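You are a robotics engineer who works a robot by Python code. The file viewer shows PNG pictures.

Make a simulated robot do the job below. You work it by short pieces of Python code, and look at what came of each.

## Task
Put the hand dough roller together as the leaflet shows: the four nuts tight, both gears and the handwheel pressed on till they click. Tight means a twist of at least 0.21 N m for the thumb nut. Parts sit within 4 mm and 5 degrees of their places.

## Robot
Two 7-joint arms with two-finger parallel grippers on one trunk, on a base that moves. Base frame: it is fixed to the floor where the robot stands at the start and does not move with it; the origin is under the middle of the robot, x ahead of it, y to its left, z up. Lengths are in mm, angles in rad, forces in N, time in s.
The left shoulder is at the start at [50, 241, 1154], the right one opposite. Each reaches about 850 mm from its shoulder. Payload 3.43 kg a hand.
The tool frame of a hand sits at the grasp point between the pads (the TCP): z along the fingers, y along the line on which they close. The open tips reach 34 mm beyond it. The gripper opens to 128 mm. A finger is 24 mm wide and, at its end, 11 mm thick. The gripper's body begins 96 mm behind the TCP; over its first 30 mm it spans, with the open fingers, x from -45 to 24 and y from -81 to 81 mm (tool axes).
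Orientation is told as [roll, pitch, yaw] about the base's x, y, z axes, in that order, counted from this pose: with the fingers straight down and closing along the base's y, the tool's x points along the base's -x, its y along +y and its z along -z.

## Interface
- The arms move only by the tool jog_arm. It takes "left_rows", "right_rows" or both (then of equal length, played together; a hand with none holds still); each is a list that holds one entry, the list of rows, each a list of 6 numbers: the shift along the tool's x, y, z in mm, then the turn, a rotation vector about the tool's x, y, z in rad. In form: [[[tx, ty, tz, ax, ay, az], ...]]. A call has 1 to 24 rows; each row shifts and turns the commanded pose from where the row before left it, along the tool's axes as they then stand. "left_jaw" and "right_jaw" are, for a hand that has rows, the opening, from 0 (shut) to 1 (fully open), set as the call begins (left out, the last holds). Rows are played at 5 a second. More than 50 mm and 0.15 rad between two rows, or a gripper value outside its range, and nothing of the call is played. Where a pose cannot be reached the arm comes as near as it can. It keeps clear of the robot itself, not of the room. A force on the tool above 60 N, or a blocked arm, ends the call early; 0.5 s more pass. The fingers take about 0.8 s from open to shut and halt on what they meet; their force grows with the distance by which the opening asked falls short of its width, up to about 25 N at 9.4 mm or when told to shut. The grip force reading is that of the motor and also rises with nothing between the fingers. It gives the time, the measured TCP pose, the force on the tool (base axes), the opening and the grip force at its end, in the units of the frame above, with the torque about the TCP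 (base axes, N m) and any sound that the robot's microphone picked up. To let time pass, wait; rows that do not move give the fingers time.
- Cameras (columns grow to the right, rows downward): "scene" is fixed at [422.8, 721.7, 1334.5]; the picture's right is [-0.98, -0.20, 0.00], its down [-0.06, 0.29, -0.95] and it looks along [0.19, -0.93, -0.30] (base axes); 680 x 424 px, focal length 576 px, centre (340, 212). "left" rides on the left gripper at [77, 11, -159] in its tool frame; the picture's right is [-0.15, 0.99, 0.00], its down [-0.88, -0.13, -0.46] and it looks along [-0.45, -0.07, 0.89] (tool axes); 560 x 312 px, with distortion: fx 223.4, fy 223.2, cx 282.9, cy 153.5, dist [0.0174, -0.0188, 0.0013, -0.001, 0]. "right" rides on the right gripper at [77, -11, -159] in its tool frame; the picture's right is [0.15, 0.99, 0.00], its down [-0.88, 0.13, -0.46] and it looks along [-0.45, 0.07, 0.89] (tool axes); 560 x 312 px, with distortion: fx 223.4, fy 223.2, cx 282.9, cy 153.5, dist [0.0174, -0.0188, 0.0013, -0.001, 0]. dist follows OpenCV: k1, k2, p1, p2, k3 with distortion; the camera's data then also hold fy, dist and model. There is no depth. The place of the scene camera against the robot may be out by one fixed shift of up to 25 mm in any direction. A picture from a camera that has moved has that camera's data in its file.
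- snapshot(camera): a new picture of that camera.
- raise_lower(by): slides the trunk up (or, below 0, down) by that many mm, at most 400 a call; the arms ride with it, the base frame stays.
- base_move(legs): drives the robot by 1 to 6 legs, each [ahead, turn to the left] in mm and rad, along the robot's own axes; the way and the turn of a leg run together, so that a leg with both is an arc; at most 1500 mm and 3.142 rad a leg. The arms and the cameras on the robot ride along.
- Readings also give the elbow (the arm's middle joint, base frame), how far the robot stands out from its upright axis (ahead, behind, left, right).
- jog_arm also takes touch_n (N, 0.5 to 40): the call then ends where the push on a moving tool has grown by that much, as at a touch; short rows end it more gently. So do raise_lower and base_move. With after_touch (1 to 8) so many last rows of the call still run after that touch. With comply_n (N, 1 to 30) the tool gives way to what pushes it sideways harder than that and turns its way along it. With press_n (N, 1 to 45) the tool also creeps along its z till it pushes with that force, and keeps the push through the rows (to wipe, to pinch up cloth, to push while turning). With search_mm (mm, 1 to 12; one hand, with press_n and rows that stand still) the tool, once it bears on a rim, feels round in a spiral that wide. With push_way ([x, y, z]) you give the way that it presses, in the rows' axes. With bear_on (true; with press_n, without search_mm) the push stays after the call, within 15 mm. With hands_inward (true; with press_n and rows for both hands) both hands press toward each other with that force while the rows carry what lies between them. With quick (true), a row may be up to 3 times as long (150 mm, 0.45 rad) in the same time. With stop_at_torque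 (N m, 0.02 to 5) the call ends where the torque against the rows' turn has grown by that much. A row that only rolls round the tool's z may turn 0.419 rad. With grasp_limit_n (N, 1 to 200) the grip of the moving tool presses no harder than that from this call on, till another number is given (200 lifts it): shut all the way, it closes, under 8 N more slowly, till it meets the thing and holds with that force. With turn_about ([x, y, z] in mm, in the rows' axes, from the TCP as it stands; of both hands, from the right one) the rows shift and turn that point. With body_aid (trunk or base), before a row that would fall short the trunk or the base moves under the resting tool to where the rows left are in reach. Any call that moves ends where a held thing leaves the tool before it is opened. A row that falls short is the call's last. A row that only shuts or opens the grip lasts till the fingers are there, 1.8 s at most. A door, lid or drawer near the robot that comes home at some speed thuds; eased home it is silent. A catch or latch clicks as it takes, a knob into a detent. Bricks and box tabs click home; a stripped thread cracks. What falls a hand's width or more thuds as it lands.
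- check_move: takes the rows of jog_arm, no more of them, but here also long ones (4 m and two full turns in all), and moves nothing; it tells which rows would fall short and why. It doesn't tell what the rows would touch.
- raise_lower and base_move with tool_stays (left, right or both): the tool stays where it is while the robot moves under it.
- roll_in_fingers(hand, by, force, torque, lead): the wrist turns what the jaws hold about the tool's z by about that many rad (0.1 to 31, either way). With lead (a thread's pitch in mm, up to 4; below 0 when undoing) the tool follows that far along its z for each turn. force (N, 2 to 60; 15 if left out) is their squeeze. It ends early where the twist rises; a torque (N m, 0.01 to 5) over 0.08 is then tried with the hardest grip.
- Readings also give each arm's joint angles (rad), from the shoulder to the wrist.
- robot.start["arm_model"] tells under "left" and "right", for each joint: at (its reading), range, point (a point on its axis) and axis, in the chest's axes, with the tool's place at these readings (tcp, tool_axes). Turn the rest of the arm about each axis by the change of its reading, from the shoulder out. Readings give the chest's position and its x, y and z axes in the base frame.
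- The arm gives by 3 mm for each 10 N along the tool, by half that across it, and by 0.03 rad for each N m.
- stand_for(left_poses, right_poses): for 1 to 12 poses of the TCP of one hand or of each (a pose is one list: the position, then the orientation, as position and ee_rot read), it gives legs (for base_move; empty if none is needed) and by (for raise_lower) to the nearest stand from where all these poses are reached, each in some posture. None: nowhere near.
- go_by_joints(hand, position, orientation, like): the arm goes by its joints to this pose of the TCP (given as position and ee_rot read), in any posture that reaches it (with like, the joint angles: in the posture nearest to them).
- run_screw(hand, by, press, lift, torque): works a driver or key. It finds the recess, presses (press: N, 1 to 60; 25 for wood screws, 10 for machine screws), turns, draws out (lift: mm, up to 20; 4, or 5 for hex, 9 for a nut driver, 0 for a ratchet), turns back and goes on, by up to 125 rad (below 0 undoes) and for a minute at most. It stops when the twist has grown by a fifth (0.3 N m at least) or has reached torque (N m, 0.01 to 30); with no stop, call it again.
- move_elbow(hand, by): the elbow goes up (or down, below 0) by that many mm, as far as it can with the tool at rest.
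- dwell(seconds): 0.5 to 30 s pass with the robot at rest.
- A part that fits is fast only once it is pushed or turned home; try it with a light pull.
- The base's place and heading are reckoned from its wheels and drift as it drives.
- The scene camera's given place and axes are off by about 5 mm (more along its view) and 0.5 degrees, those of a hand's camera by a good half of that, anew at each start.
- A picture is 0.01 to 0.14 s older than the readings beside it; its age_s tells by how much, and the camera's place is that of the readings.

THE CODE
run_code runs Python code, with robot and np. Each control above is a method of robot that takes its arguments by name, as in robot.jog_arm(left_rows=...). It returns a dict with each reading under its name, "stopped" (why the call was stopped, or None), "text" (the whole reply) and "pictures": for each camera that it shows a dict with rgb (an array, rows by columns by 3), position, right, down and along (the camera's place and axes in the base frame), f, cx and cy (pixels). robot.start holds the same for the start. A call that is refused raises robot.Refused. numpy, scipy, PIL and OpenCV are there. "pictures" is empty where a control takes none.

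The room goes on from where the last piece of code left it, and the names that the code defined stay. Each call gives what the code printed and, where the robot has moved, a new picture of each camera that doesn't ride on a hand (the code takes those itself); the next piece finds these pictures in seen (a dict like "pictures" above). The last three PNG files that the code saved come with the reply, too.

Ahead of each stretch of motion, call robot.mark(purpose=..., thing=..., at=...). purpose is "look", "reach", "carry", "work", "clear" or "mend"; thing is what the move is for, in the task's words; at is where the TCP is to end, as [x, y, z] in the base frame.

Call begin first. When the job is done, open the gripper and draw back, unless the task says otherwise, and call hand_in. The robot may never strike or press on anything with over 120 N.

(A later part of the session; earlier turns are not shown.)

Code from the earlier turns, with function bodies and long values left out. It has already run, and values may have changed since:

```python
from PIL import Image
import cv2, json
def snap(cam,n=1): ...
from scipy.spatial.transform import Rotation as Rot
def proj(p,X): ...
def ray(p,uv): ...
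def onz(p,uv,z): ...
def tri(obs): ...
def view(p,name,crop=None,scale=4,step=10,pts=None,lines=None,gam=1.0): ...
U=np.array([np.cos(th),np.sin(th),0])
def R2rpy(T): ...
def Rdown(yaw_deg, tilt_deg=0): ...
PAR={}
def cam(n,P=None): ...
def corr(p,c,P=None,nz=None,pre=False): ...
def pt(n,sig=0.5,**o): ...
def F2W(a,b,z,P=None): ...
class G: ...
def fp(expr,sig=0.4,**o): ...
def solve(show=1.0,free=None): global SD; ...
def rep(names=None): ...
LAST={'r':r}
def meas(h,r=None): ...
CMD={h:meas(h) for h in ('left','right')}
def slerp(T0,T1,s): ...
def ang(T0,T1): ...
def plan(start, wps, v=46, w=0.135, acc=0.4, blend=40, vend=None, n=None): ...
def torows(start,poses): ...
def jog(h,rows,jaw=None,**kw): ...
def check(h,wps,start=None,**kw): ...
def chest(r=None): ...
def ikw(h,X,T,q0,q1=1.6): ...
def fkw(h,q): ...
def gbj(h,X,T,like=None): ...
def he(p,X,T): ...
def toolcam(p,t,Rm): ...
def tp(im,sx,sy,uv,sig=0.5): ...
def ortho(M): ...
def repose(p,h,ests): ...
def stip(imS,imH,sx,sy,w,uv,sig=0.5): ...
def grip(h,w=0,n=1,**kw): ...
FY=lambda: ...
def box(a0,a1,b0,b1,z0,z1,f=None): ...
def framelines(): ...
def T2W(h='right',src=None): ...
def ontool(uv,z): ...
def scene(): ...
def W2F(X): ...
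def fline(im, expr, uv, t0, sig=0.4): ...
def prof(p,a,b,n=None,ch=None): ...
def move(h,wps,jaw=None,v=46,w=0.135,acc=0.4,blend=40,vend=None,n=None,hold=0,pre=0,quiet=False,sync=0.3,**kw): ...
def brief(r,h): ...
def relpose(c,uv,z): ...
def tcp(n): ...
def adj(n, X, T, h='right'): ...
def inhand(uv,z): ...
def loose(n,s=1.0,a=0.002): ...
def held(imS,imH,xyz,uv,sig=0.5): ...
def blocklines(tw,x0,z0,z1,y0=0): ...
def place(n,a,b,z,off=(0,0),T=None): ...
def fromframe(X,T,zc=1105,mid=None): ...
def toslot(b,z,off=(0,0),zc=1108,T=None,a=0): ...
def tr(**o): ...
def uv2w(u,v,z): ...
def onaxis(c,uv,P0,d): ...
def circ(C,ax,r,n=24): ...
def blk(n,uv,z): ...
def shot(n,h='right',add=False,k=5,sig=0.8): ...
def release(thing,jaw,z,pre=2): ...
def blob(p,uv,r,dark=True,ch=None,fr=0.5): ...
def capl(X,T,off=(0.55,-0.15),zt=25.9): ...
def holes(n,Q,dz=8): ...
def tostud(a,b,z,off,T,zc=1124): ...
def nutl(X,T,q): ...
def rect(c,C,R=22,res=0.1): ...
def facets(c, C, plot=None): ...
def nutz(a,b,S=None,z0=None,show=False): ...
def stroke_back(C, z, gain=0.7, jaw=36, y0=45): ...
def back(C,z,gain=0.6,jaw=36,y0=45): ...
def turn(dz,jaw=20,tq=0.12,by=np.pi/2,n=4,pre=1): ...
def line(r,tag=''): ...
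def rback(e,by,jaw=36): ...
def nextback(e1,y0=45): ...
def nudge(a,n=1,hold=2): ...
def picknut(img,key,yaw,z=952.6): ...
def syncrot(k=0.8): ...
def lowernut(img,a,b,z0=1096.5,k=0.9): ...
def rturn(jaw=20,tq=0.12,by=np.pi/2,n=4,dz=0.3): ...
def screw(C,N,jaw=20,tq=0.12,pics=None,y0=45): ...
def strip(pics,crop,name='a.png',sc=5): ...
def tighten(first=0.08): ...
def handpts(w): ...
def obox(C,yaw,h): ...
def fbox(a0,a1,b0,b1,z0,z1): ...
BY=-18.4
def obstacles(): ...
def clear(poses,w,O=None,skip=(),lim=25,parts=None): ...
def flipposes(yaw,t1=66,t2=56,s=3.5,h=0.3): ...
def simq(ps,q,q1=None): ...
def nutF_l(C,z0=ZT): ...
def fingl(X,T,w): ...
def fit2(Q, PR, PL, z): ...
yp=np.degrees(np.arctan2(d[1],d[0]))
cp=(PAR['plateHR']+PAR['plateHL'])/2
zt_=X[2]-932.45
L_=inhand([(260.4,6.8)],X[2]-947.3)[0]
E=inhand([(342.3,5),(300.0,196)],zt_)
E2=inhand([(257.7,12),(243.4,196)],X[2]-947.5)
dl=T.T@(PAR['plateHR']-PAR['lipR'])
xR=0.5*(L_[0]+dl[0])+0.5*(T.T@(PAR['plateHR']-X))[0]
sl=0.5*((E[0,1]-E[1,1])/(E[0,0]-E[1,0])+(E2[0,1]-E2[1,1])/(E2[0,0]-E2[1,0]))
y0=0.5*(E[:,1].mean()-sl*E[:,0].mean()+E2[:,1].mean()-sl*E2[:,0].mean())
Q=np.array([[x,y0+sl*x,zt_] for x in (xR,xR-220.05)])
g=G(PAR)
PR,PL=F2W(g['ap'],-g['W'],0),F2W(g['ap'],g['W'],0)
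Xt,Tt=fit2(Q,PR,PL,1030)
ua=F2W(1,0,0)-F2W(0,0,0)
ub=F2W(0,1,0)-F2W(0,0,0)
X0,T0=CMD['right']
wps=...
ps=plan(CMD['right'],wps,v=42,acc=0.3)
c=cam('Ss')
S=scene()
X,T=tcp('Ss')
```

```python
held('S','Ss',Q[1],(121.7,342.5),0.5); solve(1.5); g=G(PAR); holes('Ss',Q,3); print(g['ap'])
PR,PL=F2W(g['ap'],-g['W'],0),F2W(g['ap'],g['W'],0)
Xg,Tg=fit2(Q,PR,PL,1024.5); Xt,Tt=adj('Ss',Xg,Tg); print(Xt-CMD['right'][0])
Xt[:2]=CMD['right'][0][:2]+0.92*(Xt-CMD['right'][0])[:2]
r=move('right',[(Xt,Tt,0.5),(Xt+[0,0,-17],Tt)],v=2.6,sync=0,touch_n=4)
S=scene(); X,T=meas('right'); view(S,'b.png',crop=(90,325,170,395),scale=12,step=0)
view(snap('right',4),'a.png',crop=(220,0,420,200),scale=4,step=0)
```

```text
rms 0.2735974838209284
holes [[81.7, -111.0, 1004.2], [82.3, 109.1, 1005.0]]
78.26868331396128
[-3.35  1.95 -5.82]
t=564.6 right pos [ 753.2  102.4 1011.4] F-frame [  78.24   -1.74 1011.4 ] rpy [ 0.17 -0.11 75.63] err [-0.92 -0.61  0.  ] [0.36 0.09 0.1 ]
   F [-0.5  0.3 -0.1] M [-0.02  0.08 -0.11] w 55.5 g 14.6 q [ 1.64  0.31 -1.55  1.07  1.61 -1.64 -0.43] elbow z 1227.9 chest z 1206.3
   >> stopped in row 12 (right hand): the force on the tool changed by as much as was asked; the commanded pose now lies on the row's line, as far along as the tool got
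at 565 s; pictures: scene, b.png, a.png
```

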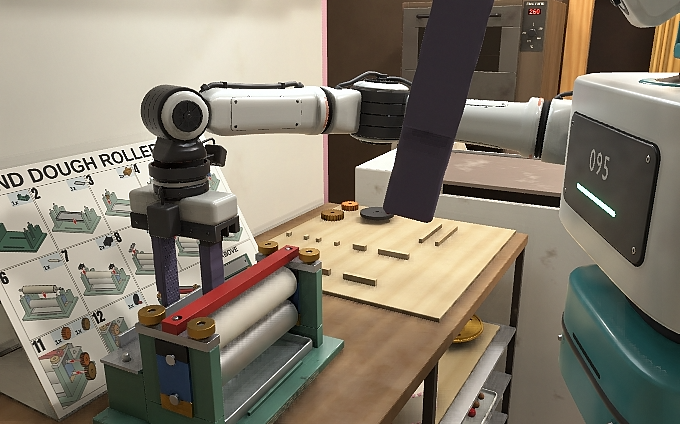

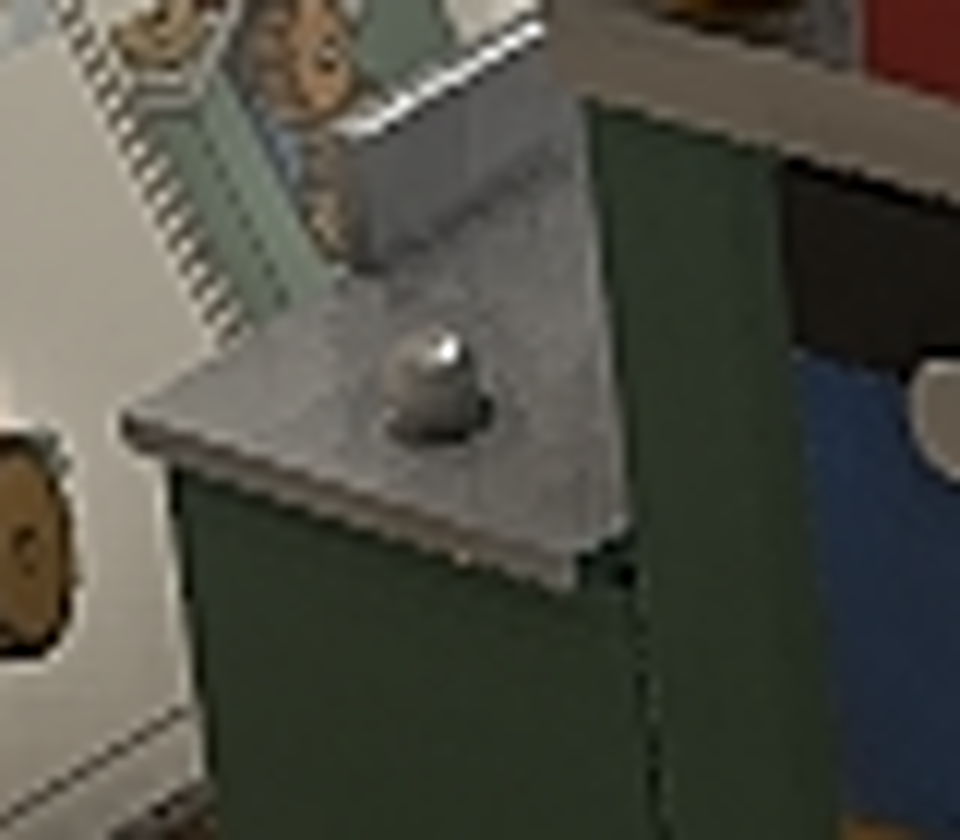

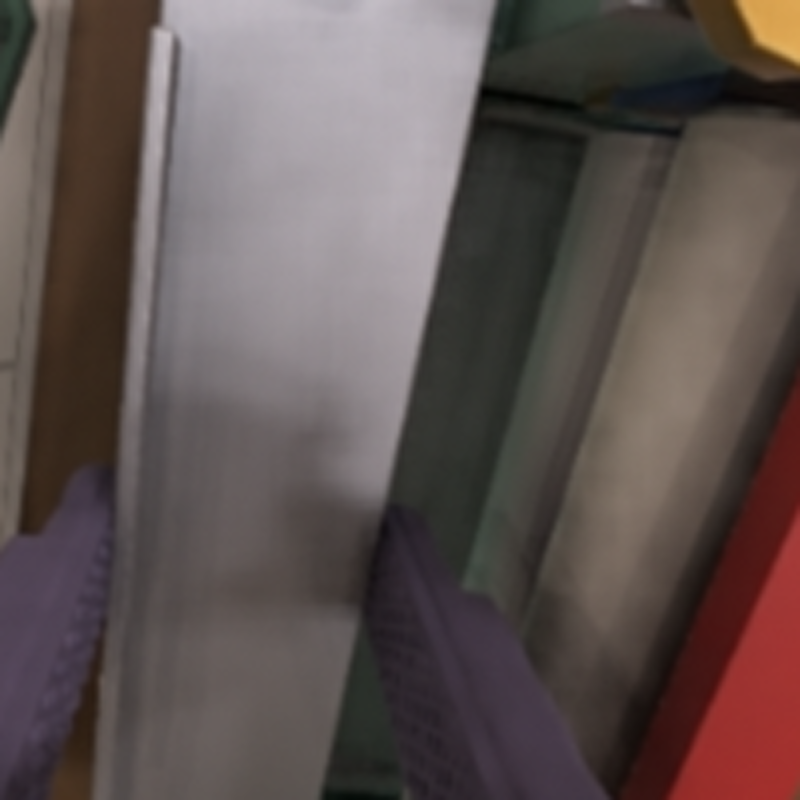

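```python
ims=[rect(cam('RL'),PAR['orange'],R=32,res=0.125),rect(cam('RO'),PAR['brown'],R=32,res=0.125)]
Image.fromarray(np.hstack(ims)).save('a.png')
def teeth(c,C,r0,r1,n=np.array([0,0,1.]),e1=np.array([1.,0,0]),sector=None,ch=(1,0,-1),N=None):
    e2=np.cross(n,e1); th=np.radians(np.arange(0,360,1.)); rr=np.arange(r0,r1,0.25)
    P=C+rr[None,:,None]*(np.cos(th)[:,None,None]*e1+np.sin(th)[:,None,None]*e2)
    uv=proj(c,P.reshape(-1,3)).astype(np.float32).reshape(len(th),len(rr),2)
    im=cv2.remap(c['rgb'].astype(np.float32),uv[...,0],uv[...,1],cv2.INTER_CUBIC); s=(im@np.array(ch,float)).mean(1)
    from scipy.ndimage import gaussian_filter1d
    s=s-gaussian_filter1d(s,10,mode='wrap'); m=np.ones(360,bool) if sector is None else ((np.arange(360)-sector[0])%360<(sector[1]-sector[0])%360)
    res={k:(s[m]*np.exp(-1j*k*th[m])).mean() for k in range(14,36)}
    print(sorted([(round(abs(v),2),k) for k,v in res.items()])[::-1][:3]); k=N or max(res,key=lambda k:abs(res[k]))
    return k,(-np.degrees(np.angle(res[k]))/k)%(360/k)
print(teeth(cam('RO'),PAR['brown'],24.5,26.5), teeth(cam('RL'),PAR['brown'],24.5,26.5), teeth(cam('RL'),PAR['orange'],18.5,20.5))
Image.fromarray(rect(cam('RO'),PAR['wheel'],R=48,res=0.125)).save('b.png')
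S=scene(); view(S,'c.png',crop=(315,190,400,235),scale=14,step=10)
Hd=tri([(cam('RL'),np.array([267.3,57.5])),(cam('RO'),np.array([352.3,55.2]))]); print('handle top',Hd)
for k,rad in (('orange',21),('brown',27),('wheel',40)):
    P=PAR[k]; yaw=np.degrees(np.arctan2(P[1]+78,P[0]-242))
    for al in (25,35):
        T=Rdown(yaw+180,-al); X=np.array([P[0],P[1],918])-T@np.array([-12,0,34.4])
        qq,e,a,PP=ikw('right',X,T,np.array([1.5,1.3,-1.5,1.0,1.6,-1.0,-2.6]),1.5); print(k,al,round(yaw),qq,round(e,1))
for al in (25,35):
  for z in (971,1017):
    T=Rdown(FY()+90,90-al); X=F2W(0,-135,z)-T@np.array([-5,0,27]); qq,e,a,PP=ikw('right',X,T,np.array([1.6,1.3,-2.0,2.0,2.3,-0.9,-1.5]),1.6); print('insert',al,z,qq,round(e,1),PP[3].round(0)); clear([(X,T)],54,skip=('plate','lip','bar'))
```

```text
[(np.float64(3.73), 26), (np.float64(0.39), 22), (np.float64(0.31), 25)]
[(np.float64(3.45), 26), (np.float64(0.47), 24), (np.float64(0.33), 22)]
[(np.float64(7.97), 20), (np.float64(4.57), 19), (np.float64(2.92), 18)]
(26, np.float64(12.928711776185953)) (26, np.float64(12.958335961124407)) (20, np.float64(5.218917225353907))
handle top (array([ 581.03, -562.29,  962.86]), [array([-0. , -0.4]), array([-0. ,  0.4])])
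orange 25 -52 [ 1.49  1.15 -1.75  0.27  1.74 -1.04 -2.98] 3.6
orange 35 -52 [ 1.5   1.42 -1.74  0.84  1.4  -0.85 -2.57] 0.0
brown 25 -46 [ 1.5   1.33 -1.63  0.86  1.44 -1.07 -2.64] 0.0
brown 35 -46 [ 1.5   1.47 -1.7   1.16  1.22 -0.91 -2.36] 0.0
wheel 25 -53 [ 1.5   1.67 -1.64  1.28  1.32 -1.11 -2.4 ] 0.0
wheel 35 -53 [ 1.5   1.77 -1.71  1.5   1.09 -0.97 -2.16] 0.0
insert 25 971 [ 1.46  1.42 -1.87  1.85  2.78 -0.68 -1.65] 0.0 [ 339. -373. 1193.]
clear: {('finger', 'postR'): (7.3, 0), ('finger', 'wallR'): (11.6, 0), ('finger', 'shaftL'): (22.0, 0)} of 1
insert 25 1017 [ 1.59  1.47 -1.86  1.9   2.68 -0.72 -1.47] 0.0 [ 327. -377. 1201.]
clear: {('finger', 'postR'): (7.3, 0), ('finger', 'capR'): (14.0, 0), ('finger', 'wallR'): (19.2, 0), ('finger', 'shaftU'): (22.5, 0)} of 1
insert 35 971 [ 1.6   1.41 -1.89  1.91  2.41 -0.69 -1.25] 0.0 [ 344. -372. 1202.]
clear: {('finger', 'postR'): (6.9, 0), ('finger', 'wallR'): (11.4, 0), ('finger', 'shaftL'): (22.0, 0)} of 1
insert 35 1017 [ 1.6   1.44 -1.74  1.95  2.34 -0.79 -1.09] 0.0 [ 335. -375. 1205.]
clear: {('finger', 'postR'): (6.9, 0), ('finger', 'capR'): (14.1, 0), ('finger', 'wallR'): (20.6, 0), ('finger', 'shaftU'): (22.5, 0)} of 1
at 565 s; pictures: a.png, b.png, c.png
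```

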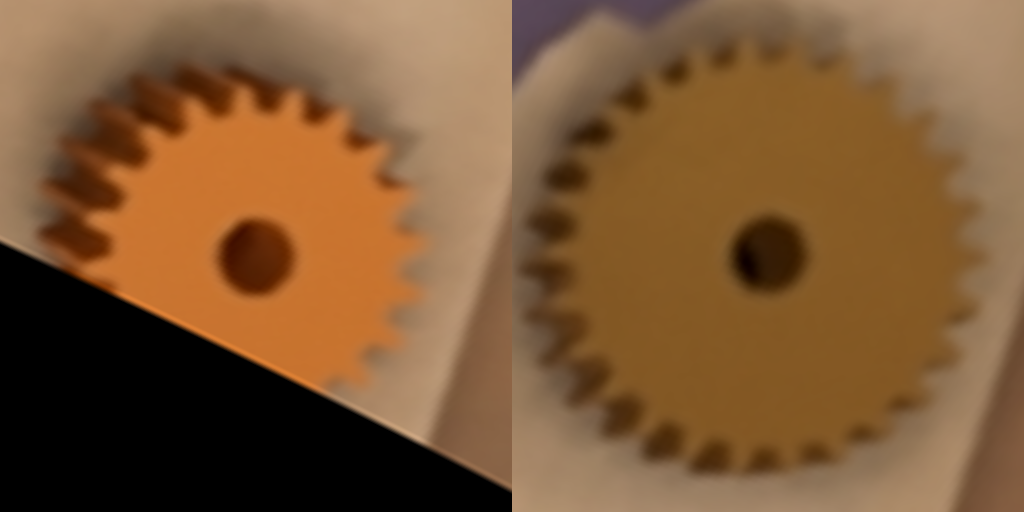

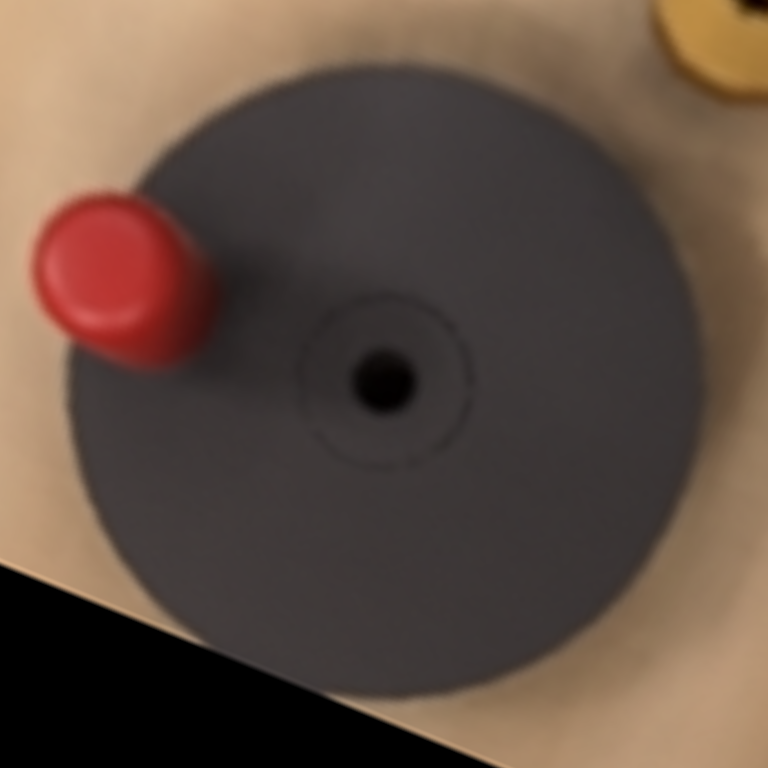

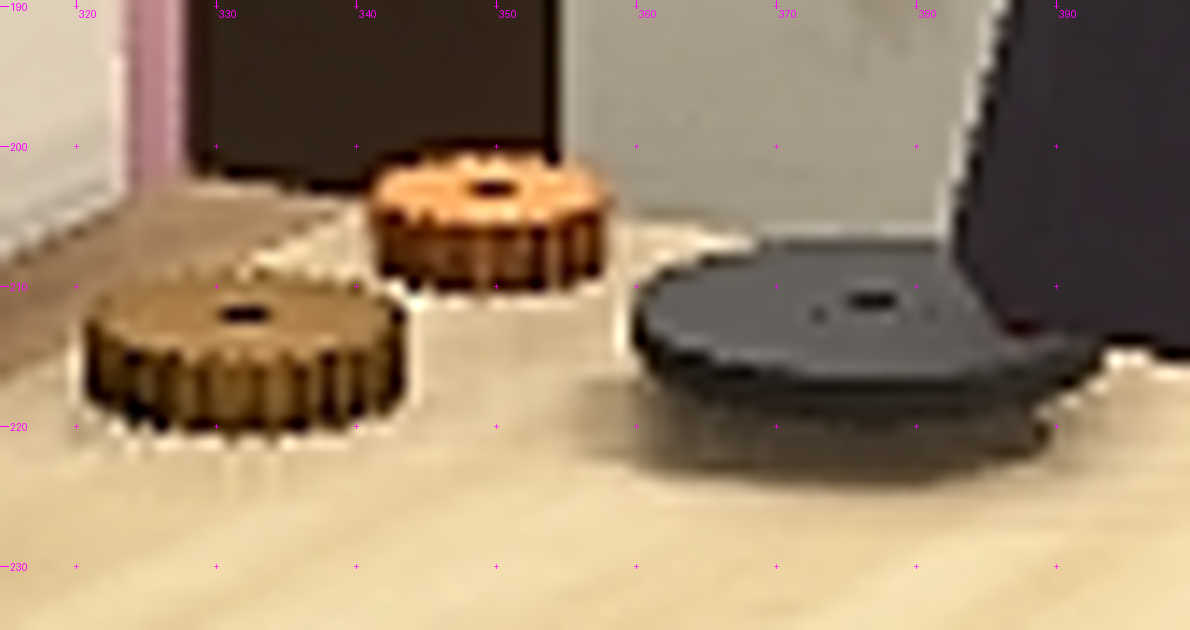

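```python
AL=35; ZB=917.3
def gearpose(P,yaw,s=0,h=0.8):
    d=np.array([np.cos(np.radians(yaw)),np.sin(np.radians(yaw)),0]); T=Rdown(yaw+180,-AL)
    return np.array([P[0],P[1],ZB+h])+s*d-T@np.array([-12,0,34.4]),T
_ob=obstacles
def obstacles2(parts=('orange','brown','wheel')):
    O=_ob(); [O.pop(k) for k in ('plate','lip','bar')]
    O['bar']=fbox(-10,10,-122,122,1043,1057); O['plate']=fbox(50,106,-122,122,984,988); O['lip']=fbox(103,106,-95,95,984,1003)
    c=(PAR['boardNR']+PAR['boardNL'])/2+np.r_[U[:2]*250,0]; O['rails']=obox([c[0],c[1]+30,923],BY,[200,150,6.5])
    for k,rad in (('orange',22),('brown',28),('wheel',40)):
        if k in parts: O[k]=obox([PAR[k][0],PAR[k][1],(PAR[k][2]+917)/2],-52,[rad,rad,(PAR[k][2]-917)/2])
    if 'wheel' in parts: O['handle']=obox([581,-562.3,949],0,[9,9,14.5])
    O['cabinet']=obox(uv2w(600,-590,900),BY,[500,100,100])
    return O
X1,T1=gearpose(PAR['orange'],-57.8); Xp=X1+[0,0,28]
r=jog('right',[[0.]*6],65,grasp_limit_n=200) if False else None
X0,T0=CMD['right']; syncrot(0.6); X0,T0=CMD['right']
wps=[(X0+[0,0,108],T0,30),(F2W(60,-220,1120),slerp(T0,T1,0.4),70),(Xp+[-10,15,60],T1,35),(Xp,T1)]
ps=plan(CMD['right'],wps,v=48,w=0.135); clear(ps,65,obstacles2(),lim=20); check('right',wps,v=48,w=0.135); clear([(X1,T1)],54,obstacles2(),lim=30)
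print(simq(ps,np.array(LAST['r']['right_joint angles']),1.55)[::3].round(2))
```

```text
clear: {('finger', 'rollers'): (4.4, 0), ('finger', 'lip'): (5.3, 0), ('finger', 'plate'): (5.4, 0), ('finger', 'bar'): (17.4, 0), ('finger', 'orange'): (18.4, 20)} of 21
21 rows: every row is in reach
clear: {('finger', 'board'): (0.8, 0), ('finger', 'orange'): (3.1, 0), ('finger', 'table'): (8.1, 0), ('finger', 'brown'): (12.0, 0)} of 1
[[ 1.55  0.28 -1.32  1.05  1.43 -1.77 -0.45  0.  ]
 [ 1.8   0.37 -1.46  1.11  1.64 -1.87 -0.51  0.  ]
 [ 1.88  0.76 -1.56  1.55  1.62 -1.92 -0.7   0.  ]
 [ 1.81  1.09 -1.5   1.7   1.4  -1.95 -1.09  0.  ]
 [ 1.57  1.34 -1.28  1.65  1.15 -1.83 -1.56  0.  ]
 [ 1.55  1.49 -1.36  1.42  1.07 -1.52 -2.    0.  ]
 [ 1.55  1.46 -1.52  0.96  1.16 -1.12 -2.42  0.  ]]
at 565 s; pictures: scene
```

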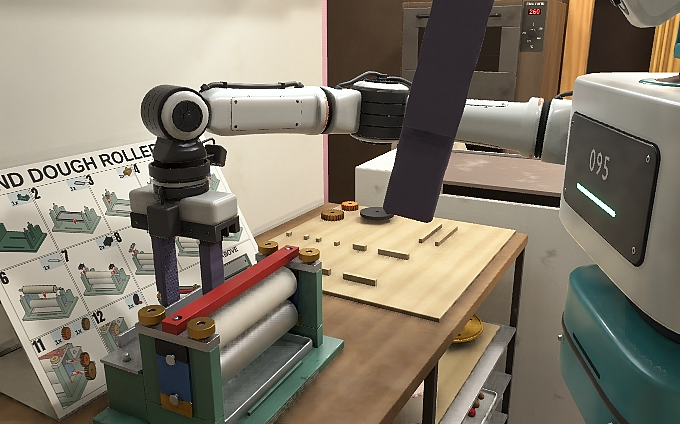

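```python
X0,T0=CMD['right']; robot.mark(purpose='clear',thing='feed plate',at=[float(X0[0]),float(X0[1]),1095])
r=move('right',[(X0+2*ua+[0,0,84],T0)],jaw=63,pre=1,v=35,vend=0.9,sync=0,quiet=True,grasp_limit_n=200)
X0,T0=CMD['right']; pplate=snap('right',4)
robot.mark(purpose='reach',thing='orange gear',at=[float(x) for x in X1])
wps=[(X0+[0,-10,26],T0,14),(F2W(60,-220,1120),slerp(T0,T1,0.4),70),(Xp+[-10,15,60],T1,35),(Xp,T1)]
r=move('right',wps,jaw=55,v=48,w=0.135,sync=0)
shot('St',add=True); c=cam('St'); S=scene()
view(c,'a.png',crop=(200,60,380,200),scale=6,pts=[PAR[k] for k in ['orange','brown','wheel']])
view(pplate,'b.png',crop=(200,0,420,200),scale=4,step=0)
print(teeth(c,PAR['orange'],18.5,20.5))
```

```text
t=570.7 right pos [ 680.2 -630.1  982.2] F-frame [ 194.15 -728.68  982.2 ] rpy [  0.23  34.78 122.27] err [-0.89  0.56  1.04] [ 0.09  0.28 -0.06]
   F [ 1.9  0.  -0.7] M [ 0.02 -0.02  0.03] w 54.7 g 0.1 q [ 1.81  1.4  -2.02  0.86  1.35 -0.94 -2.42] elbow z 1215.0 chest z 1206.0
St est-cmd [-0.89  0.89  1.  ] [ 0.13  0.2  -0.05]
[(np.float64(5.62), 20), (np.float64(3.5), 19), (np.float64(2.88), 21)]
(20, np.float64(4.171587609034612))
at 571 s; pictures: scene, a.png, b.png
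```

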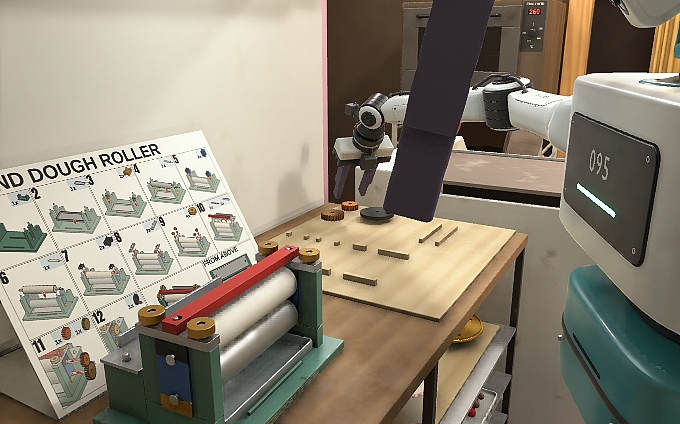

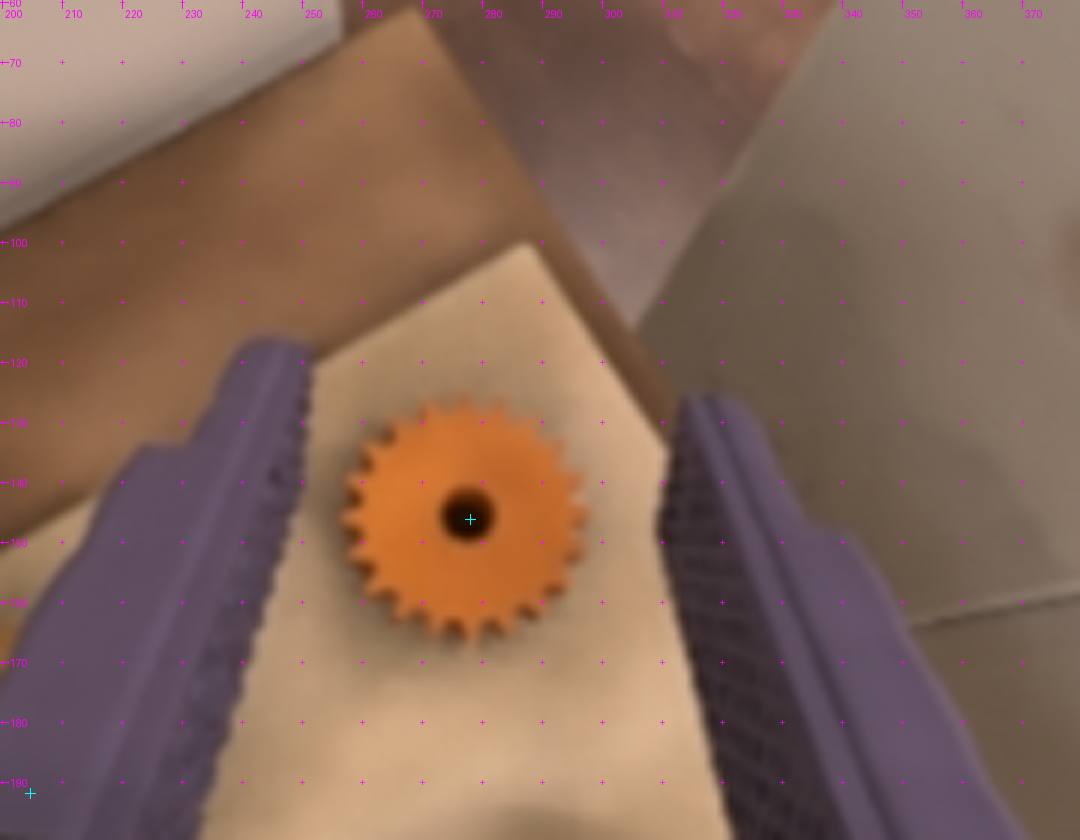

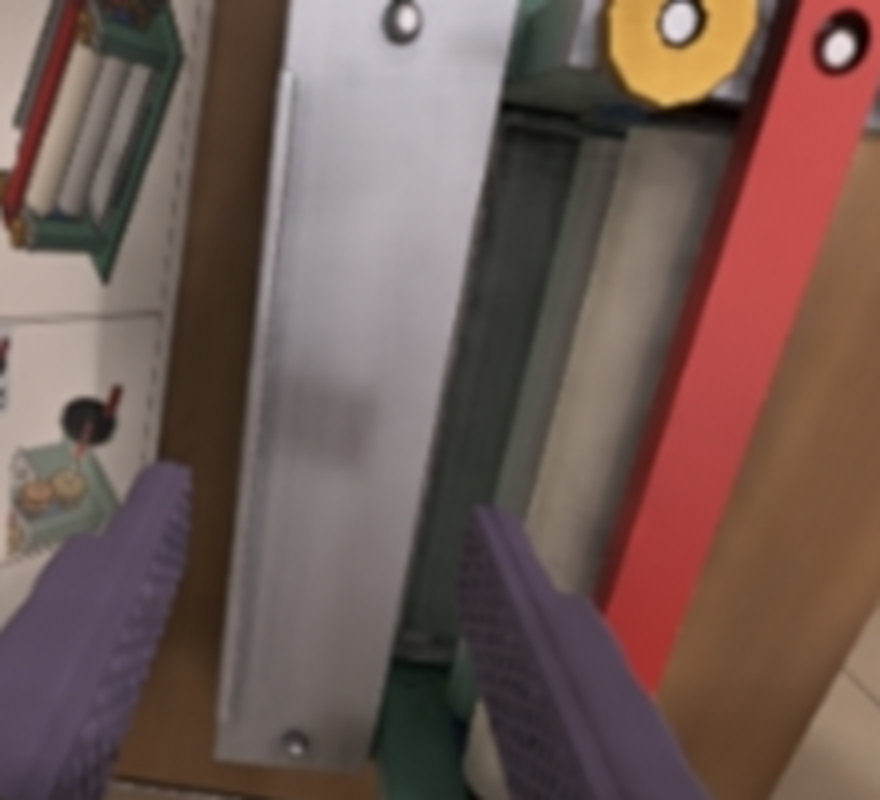

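```python
pt('orange',0.4,St=blob(c,(277.5,145.3),8)[0]); solve(1.5); print(PAR['orange'],PAR['n_St'], teeth(cam('St'),PAR['orange'],18.5,20.5))
def pickgear(img,key,yaw,lim=14,s=0,h=-0.5):
    X1,T1=gearpose(PAR[key],yaw,s=s,h=h); Xt,Tt=adj(img,X1,T1); print('corr',Xt-CMD['right'][0])
    r=move('right',[(Xt+[0,0,17],Tt,5),(Xt,Tt)],v=4.5,vend=0.25,sync=0,touch_n=3)
    r=grip('right',0,grasp_limit_n=lim)
pickgear('St','orange',-58.2)
shot('Su',add=True); c=cam('Su'); u0=blob(c,(280,146),9); X,T=tcp('Su'); print(u0,T.T@(PAR['orange']-X))
X0,T0=CMD['right']; robot.mark(purpose='carry',thing='orange gear',at=[float(X0[0]),float(X0[1]),float(X0[2]+14)])
r=move('right',[(X0+[0,0,14],T0)],v=8,sync=0); p1=snap('right',4); print(blob(p1,u0[0],9))
Image.fromarray(np.hstack([cv2.resize(p['rgb'][105:185,240:320],None,fx=8,fy=8,interpolation=cv2.INTER_CUBIC) for p in (c,p1)])).save('a.png')
```

```text
rms 0.2734330210669299
[(np.float64(7.45), 20), (np.float64(0.93), 21), (np.float64(0.68), 19)]
[ 686.68 -639.19  930.66] [-0.45  0.05 -0.03  0.    0.   -0.  ] (20, np.float64(4.4287088645045705))
corr [  1.53  -0.87 -30.07]
t=572.8 right pos [ 681.8 -630.5  952. ] F-frame [ 195.71 -728.7   952.  ] rpy [  0.    35.47 122.21] err [-0.11  0.32  0.11] [-0.28 -0.06  0.37]
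   F [0.4 0.8 2. ] M [ 0.05 -0.07  0.01] w 54.6 g 0.0 q [ 1.71  1.37 -2.04  0.83  1.41 -0.85 -2.39] elbow z 1209.8 chest z 1206.1
t=574.3 right pos [ 682.1 -630.3  952.1] F-frame [ 195.95 -728.43  952.1 ] rpy [  0.06  35.52 121.75] err [0.19 0.52 0.21] [-0.35 -0.05 -0.13]
   F [-0.1 -0.4  4.3] M [-0.04  0.05 -0.01] w 37.4 g 12.0 q [ 1.71  1.38 -2.04  0.84  1.39 -0.85 -2.38] elbow z 1207.4 chest z 1204.0
Su est-cmd [-0.61  0.86  0.59] [-0.32 -0.1  -0.07]
(array([280.5 , 142.48]), np.float64(10.447985288712543)) [-4.08  0.3  23.75]
t=575.4 right pos [ 682.9 -632.1  965.4] F-frame [ 197.18 -729.96  965.4 ] rpy [ -0.11  35.29 121.75] err [ 0.99 -1.28 -0.49] [-0.08 -0.05 -0.03]
   F [ 0.4  0.4 -0.2] M [-0.01 -0.02 -0.01] w 37.4 g 12.5 q [ 1.74  1.38 -2.01  0.84  1.38 -0.89 -2.4 ] elbow z 1211.5 chest z 1204.0
(array([280.5, 142.6]), np.float64(10.40887734147193))
at 575 s; pictures: scene, a.png
```

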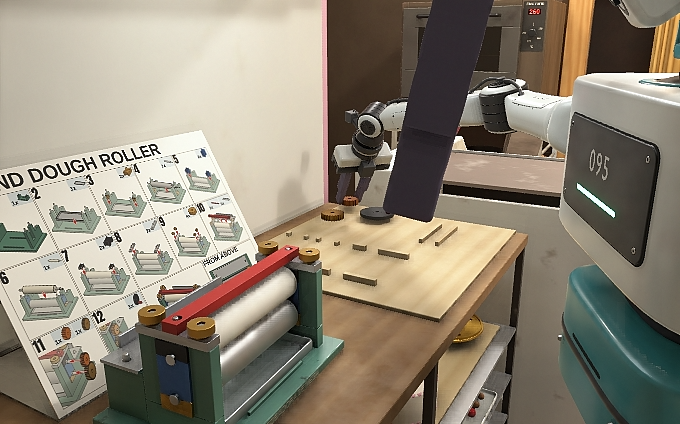

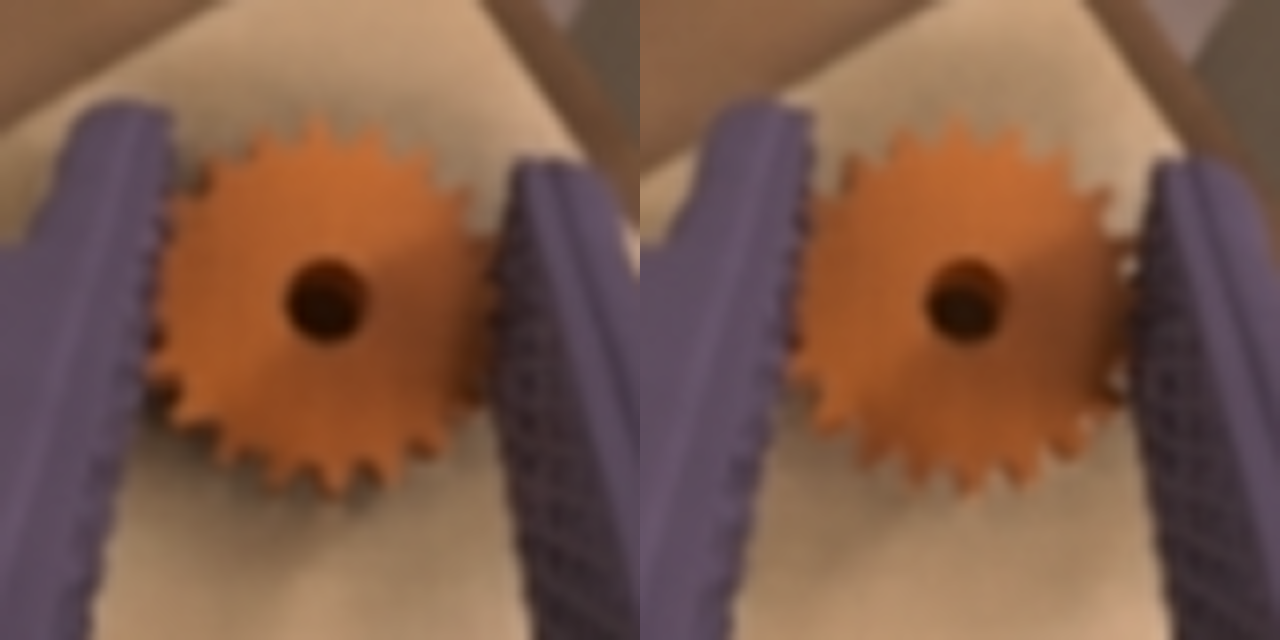

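```python
def gearinhand(img,key,uv):
    X,T=tcp(img); m=-T.T@np.array([0,0,1.]); p=T.T@(PAR[key]-X); ct=cam('TR'); o=ct['position']; d=np.ravel(ray(ct,np.array(uv,float))[1] if isinstance(ray(ct,np.array(uv,float)),tuple) else ray(ct,np.array(uv,float)))
    q=o+d*((p-o)@m)/(d@m); print('in hand',q,'model',p,'axis',m,np.degrees(np.arctan2(-m[0],m[2]))); return q,m
Qg,mg=gearinhand('Su','orange',u0[0])
def inspose(a,bface,z,Qg,mg,spin=0):
    # tool pose with the part's outer-face centre at (a,bface,z) and its axis along +b
    T=Rdown(FY()+90,55); v=T@mg; ax=np.cross(v,ub); T=Rot.from_rotvec(ax/np.linalg.norm(ax)*np.arcsin(np.linalg.norm(ax))).as_matrix()@T
    T=Rot.from_rotvec(ub*np.radians(spin)).as_matrix()@T
    return F2W(a,bface,z)-T@Qg,T
Xi,Ti=inspose(0,-144.2-10-13.5,1016.8,Qg,mg); print(Xi,W2F(Xi),np.degrees(R2rpy(Ti)))
syncrot(0.6); X0,T0=CMD['right']
wps=[(X0+[-10,20,55],slerp(T0,Ti,0.05),35),(Xi-110*ub+[0,0,25],slerp(T0,Ti,0.9),70),(Xi-30*ub,Ti,20),(Xi,Ti)]
ps=plan(CMD['right'],wps,v=42,w=0.12,acc=0.3); clear(ps,38,obstacles2(('brown','wheel')),lim=35); check('right',wps,v=42,w=0.12,acc=0.3)
print(simq(ps,np.array(LAST['r']['right_joint angles']),1.6)[::3].round(2))
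```

```text
in hand [-4.54  0.17 23.42] model [-4.08  0.3  23.75] axis [-0.58  0.    0.81] 35.48629513366438
[ 629.93  -59.2  1026.69] [   0.16 -189.4  1026.69] [ -0.   -54.51  75.23]
clear: {('finger', 'shaftU'): (17.4, 18), ('finger', 'board'): (22.5, 0), ('finger', 'brown'): (23.8, 0), ('finger', 'shaftL'): (25.7, 18), ('finger', 'table'): (30.2, 0)} of 19
19 rows: every row is in reach
[[ 1.6   1.41 -1.76  0.87  1.29 -0.97 -2.41  0.  ]
 [ 1.6   1.47 -1.46  1.04  1.27 -1.36 -2.31  0.  ]
 [ 1.6   1.5  -1.4   1.23  1.51 -1.59 -2.    0.  ]
 [ 1.6   1.56 -1.41  1.42  1.83 -1.62 -1.67  0.  ]
 [ 1.6   1.63 -1.49  1.66  2.14 -1.44 -1.38  0.  ]
 [ 1.6   1.62 -1.67  1.88  2.37 -1.05 -1.23  0.  ]
 [ 1.6   1.52 -1.73  1.93  2.37 -0.86 -1.15  0.  ]]
at 575 s; pictures: scene
```

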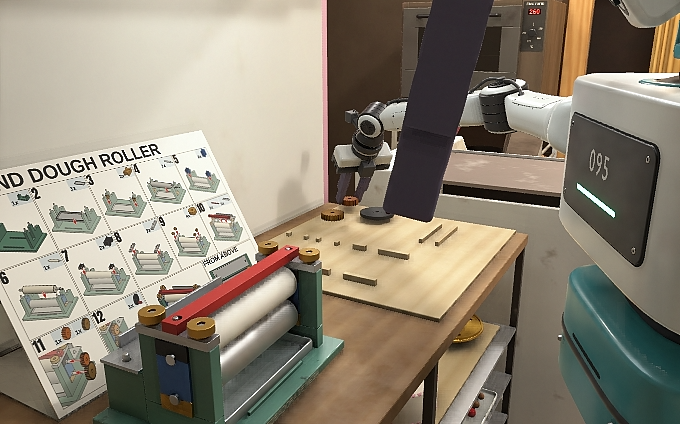

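```python
robot.mark(purpose='carry',thing='orange gear',at=[float(x) for x in Xi+20*ub])
r=move('right',wps,v=42,w=0.12,acc=0.3,sync=0)
shot('Sv',add=True); c=cam('Sv'); S=scene(); X,T=tcp('Sv'); print('face',W2F(X+T@Qg),'axis',W2F(F2W(0,0,0)+T@mg))
def shaftl(): return [[F2W(0,-118,1016.8),F2W(0,-144.2,1016.8)],[F2W(-0.7,-118,971),F2W(-0.7,-165.2,971)]]
view(c,'a.png',crop=(210,60,350,190),scale=8,lines=framelines()+shaftl(),pts=[X+T@Qg],gam=0.7)
view(c,'c.png',crop=(210,60,350,190),scale=8,gam=0.6)
view(S,'b.png',crop=(290,215,380,310),scale=10,pts=[X+T@Qg])
```

```text
t=579.6 right pos [ 631.1  -60.5 1028.4] F-frame [   1.62 -190.37 1028.4 ] rpy [  0.23 -54.49  75.11] err [ 1.17 -1.3   1.71] [0.01 0.14 0.07]
   F [-1.5  0.3  0.2] M [ 0.03 -0.03  0.03] w 37.4 g 12.3 q [ 1.85  1.51 -1.99  1.93  2.4  -0.85 -1.17] elbow z 1208.5 chest z 1207.1
Sv est-cmd [ 0.48 -1.79  1.12] [-0.    0.12  0.06]
face [   0.7  -169.   1017.69] axis [-0.  1. -0.]
at 580 s; pictures: scene, a.png, c.png, b.png
```

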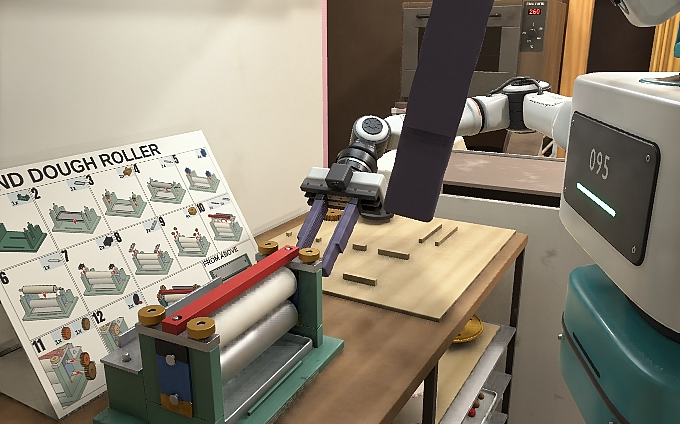

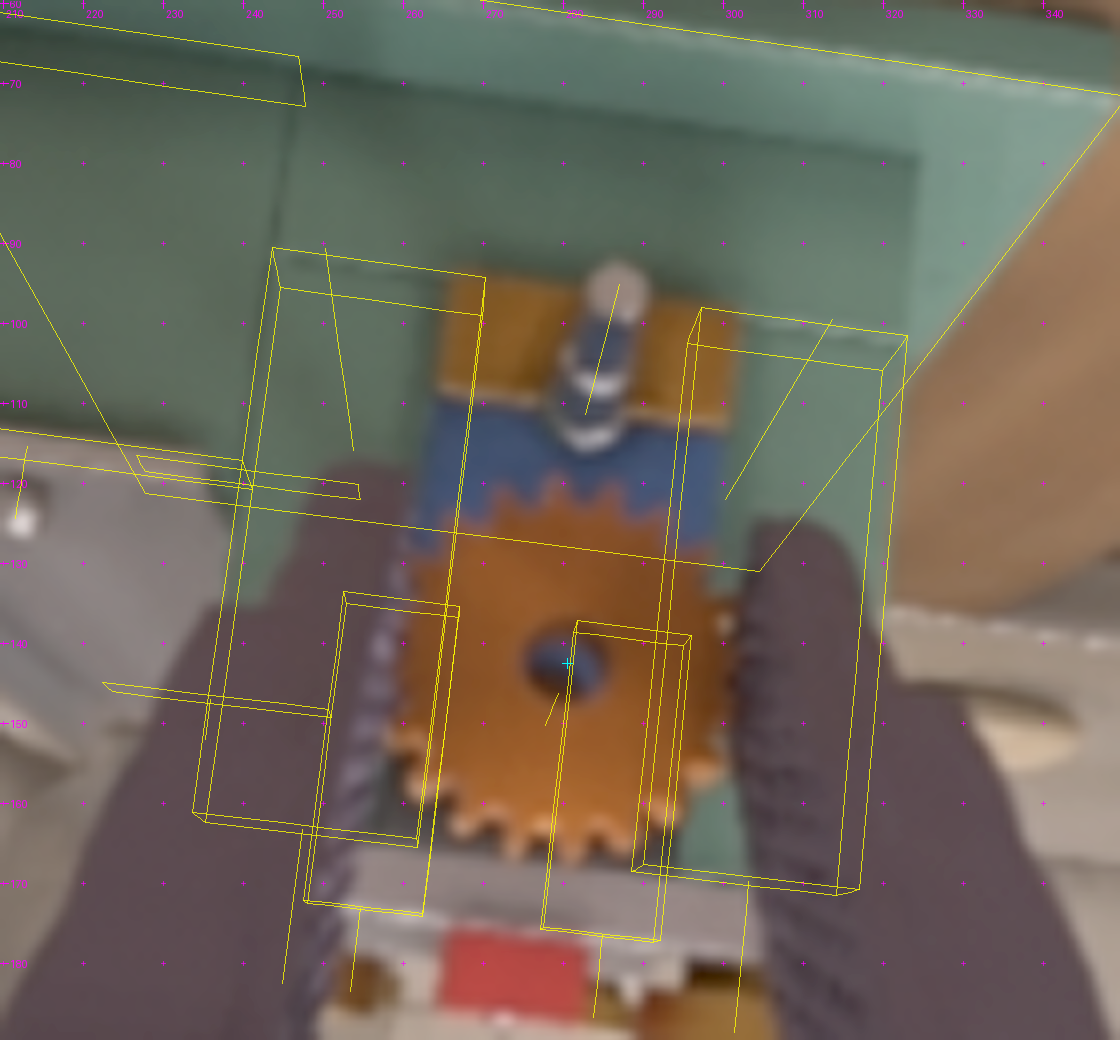

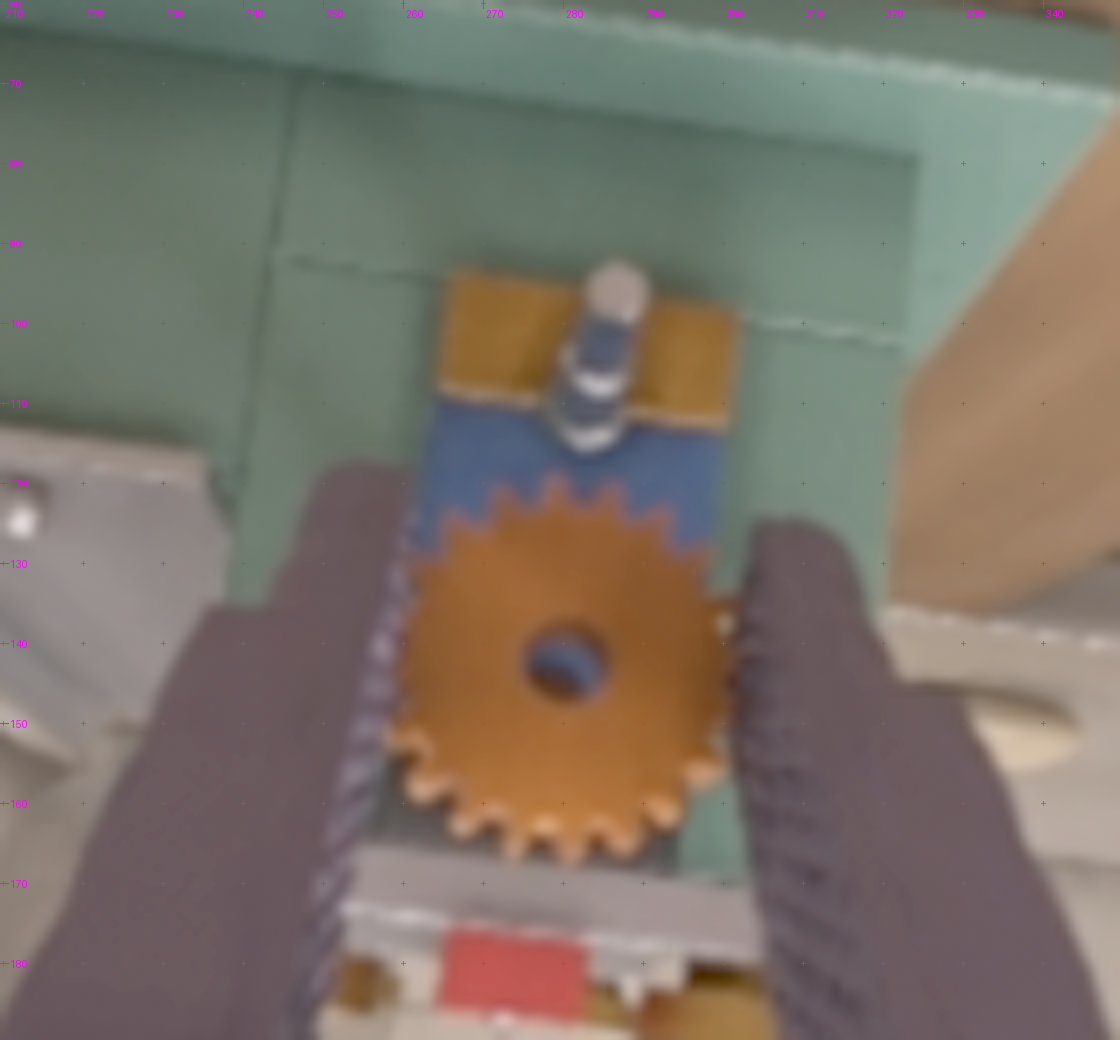

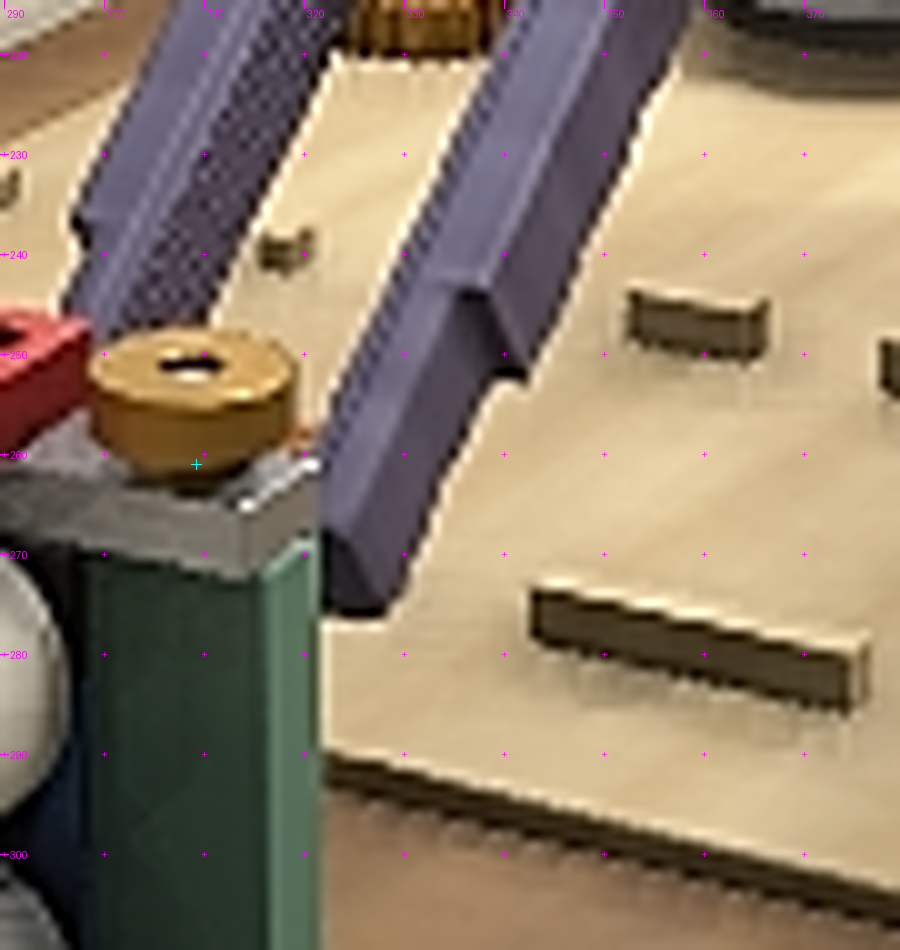

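```python
def onb(c,uv,b):
    P=onz(c,[uv],1000.0); P=np.ravel(P); o=c['position']; d=P-o; t=(b-W2F(o)[1])/(d@ub); return W2F(o+t*d)
print('lower tip',onb(c,(286.7,96.0),-165.2),'block corners',onb(c,(264.3,108.3),-118),onb(c,(300.7,112.8),-118),onb(c,(266,92.8),-118),onb(c,(302.2,98.3),-118))
print('lower collar',onb(c,(283.0,111.3),-121))
print('lower tri',W2F(tri([(cam(k),np.array(uv)) for k,uv in dict(RJ=(237,96.8),RK=(238,99.8),RR=(251.6,63),RS=(234,88),RZ=(273.3,53.3),Sv=(286.7,96.0)).items()])[0]))
print('upper tri',W2F(tri([(cam(k),np.array(uv)) for k,uv in dict(RJ=(249.3,110.7),RK=(250.4,114),RR=(248.7,88.8),RS=(238.3,113),RZ=(283.8,75.2)).items()])[0]))
def ringl(a,b,z,rr): return [F2W(a+rr*np.cos(t),b,z+rr*np.sin(t)) for t in np.linspace(0,2*np.pi,25)]
def ringh(X,T,q,m,rr):
    e1=np.array([0,1.,0]); e2=np.cross(m,e1); return [X+T@(q+rr*(np.cos(t)*e1+np.sin(t)*e2)) for t in np.linspace(0,2*np.pi,25)]
view(c,'a.png',crop=(268,130,293,156),scale=36,step=5,gam=0.6,lines=[ringl(0,-144.2,1017.3,4),ringh(X,T,Qg,mg,4.75),ringh(X,T,Qg+13.5*mg,mg,4.75)])
```

```text
lower tip [  -0.46 -165.2   971.89] block corners [  20.68 -118.    970.35] [ -21.62 -118.    969.9 ] [  20.95 -118.    951.57] [ -21.67 -118.    952.14]
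lower collar [  -0.85 -121.    971.97]
lower tri [  -0.67 -164.48  971.69]
upper tri [   0.65 -143.41 1017.92]
at 580 s; pictures: a.png
```

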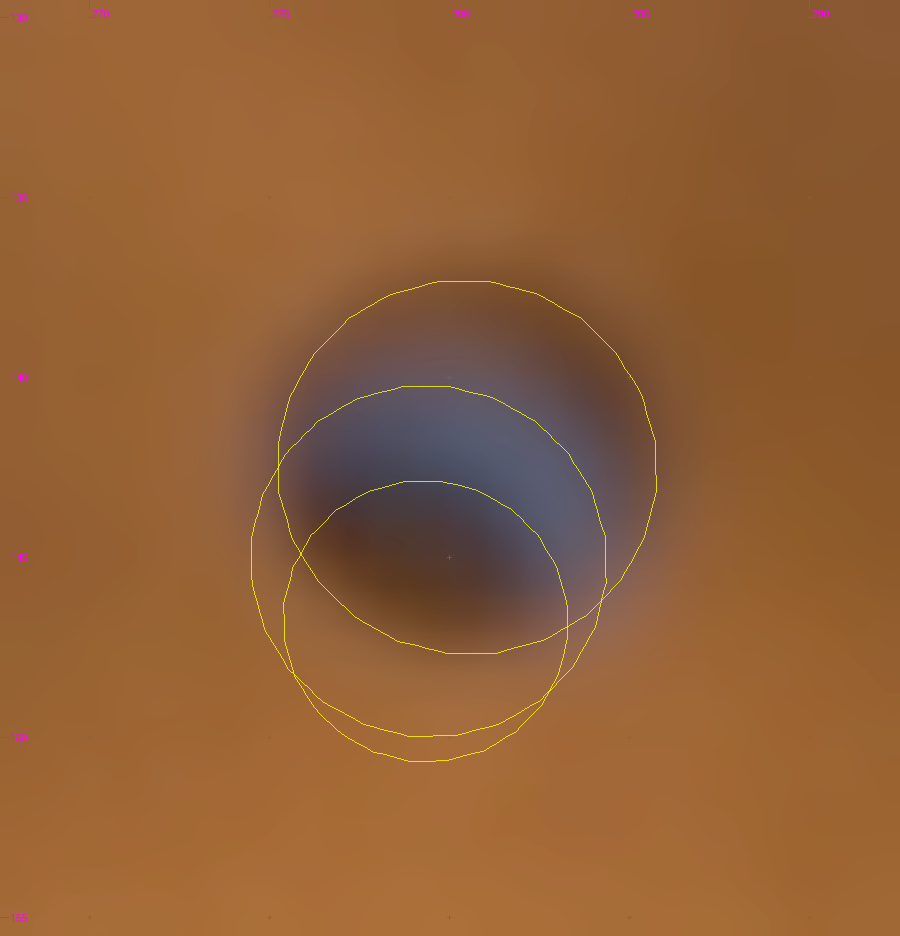

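```python
syncrot(0.6); X0,T0=CMD['right']
robot.mark(purpose='work',thing='orange gear',at=[float(x) for x in X0+32*ub])
r=move('right',[(X0+34*ub+[0,0,-0.2],T0)],v=3,sync=0,touch_n=5)
def gstat(n):
    shot(n); X,T=tcp(n); F=np.array(LAST['r']['right_contact_force']); print('outer face',W2F(X+T@Qg).round(1),'F(a,b,z)',np.round([F@ua,F@ub,F[2]],1)); return X,T
X,T=gstat('Sw'); c=cam('Sw')
view(c,'a.png',crop=(220,80,340,190),scale=8,pts=[X+T@Qg],gam=0.7)
```

```text
t=583.2 right pos [ 638.6  -28.3 1027.2] F-frame [   0.68 -157.32 1027.2 ] rpy [ -0.   -54.55  75.29] err [-0.22  0.06 -0.19] [ 0.03 -0.09  0.01]
   F [ 0.3 -0.9  2.8] M [ 0.05  0.01 -0.02] w 37.4 g 11.3 q [ 1.82  1.43 -1.98  1.95  2.37 -0.77 -1.11] elbow z 1215.4 chest z 1207.1
   >> heard: snap | stopped in row 14 (right hand): the force on the tool changed by as much as was asked; the commanded pose now lies on the row's line, as far along as the tool got
Sw est-cmd [ 0.22 -0.47 -0.24] [ 0.02 -0.11  0.03]
outer face [   1.  -135.9 1017.3] F(a,b,z) [ 0.5 -0.8  2.8]
at 583 s; pictures: scene, a.png
```

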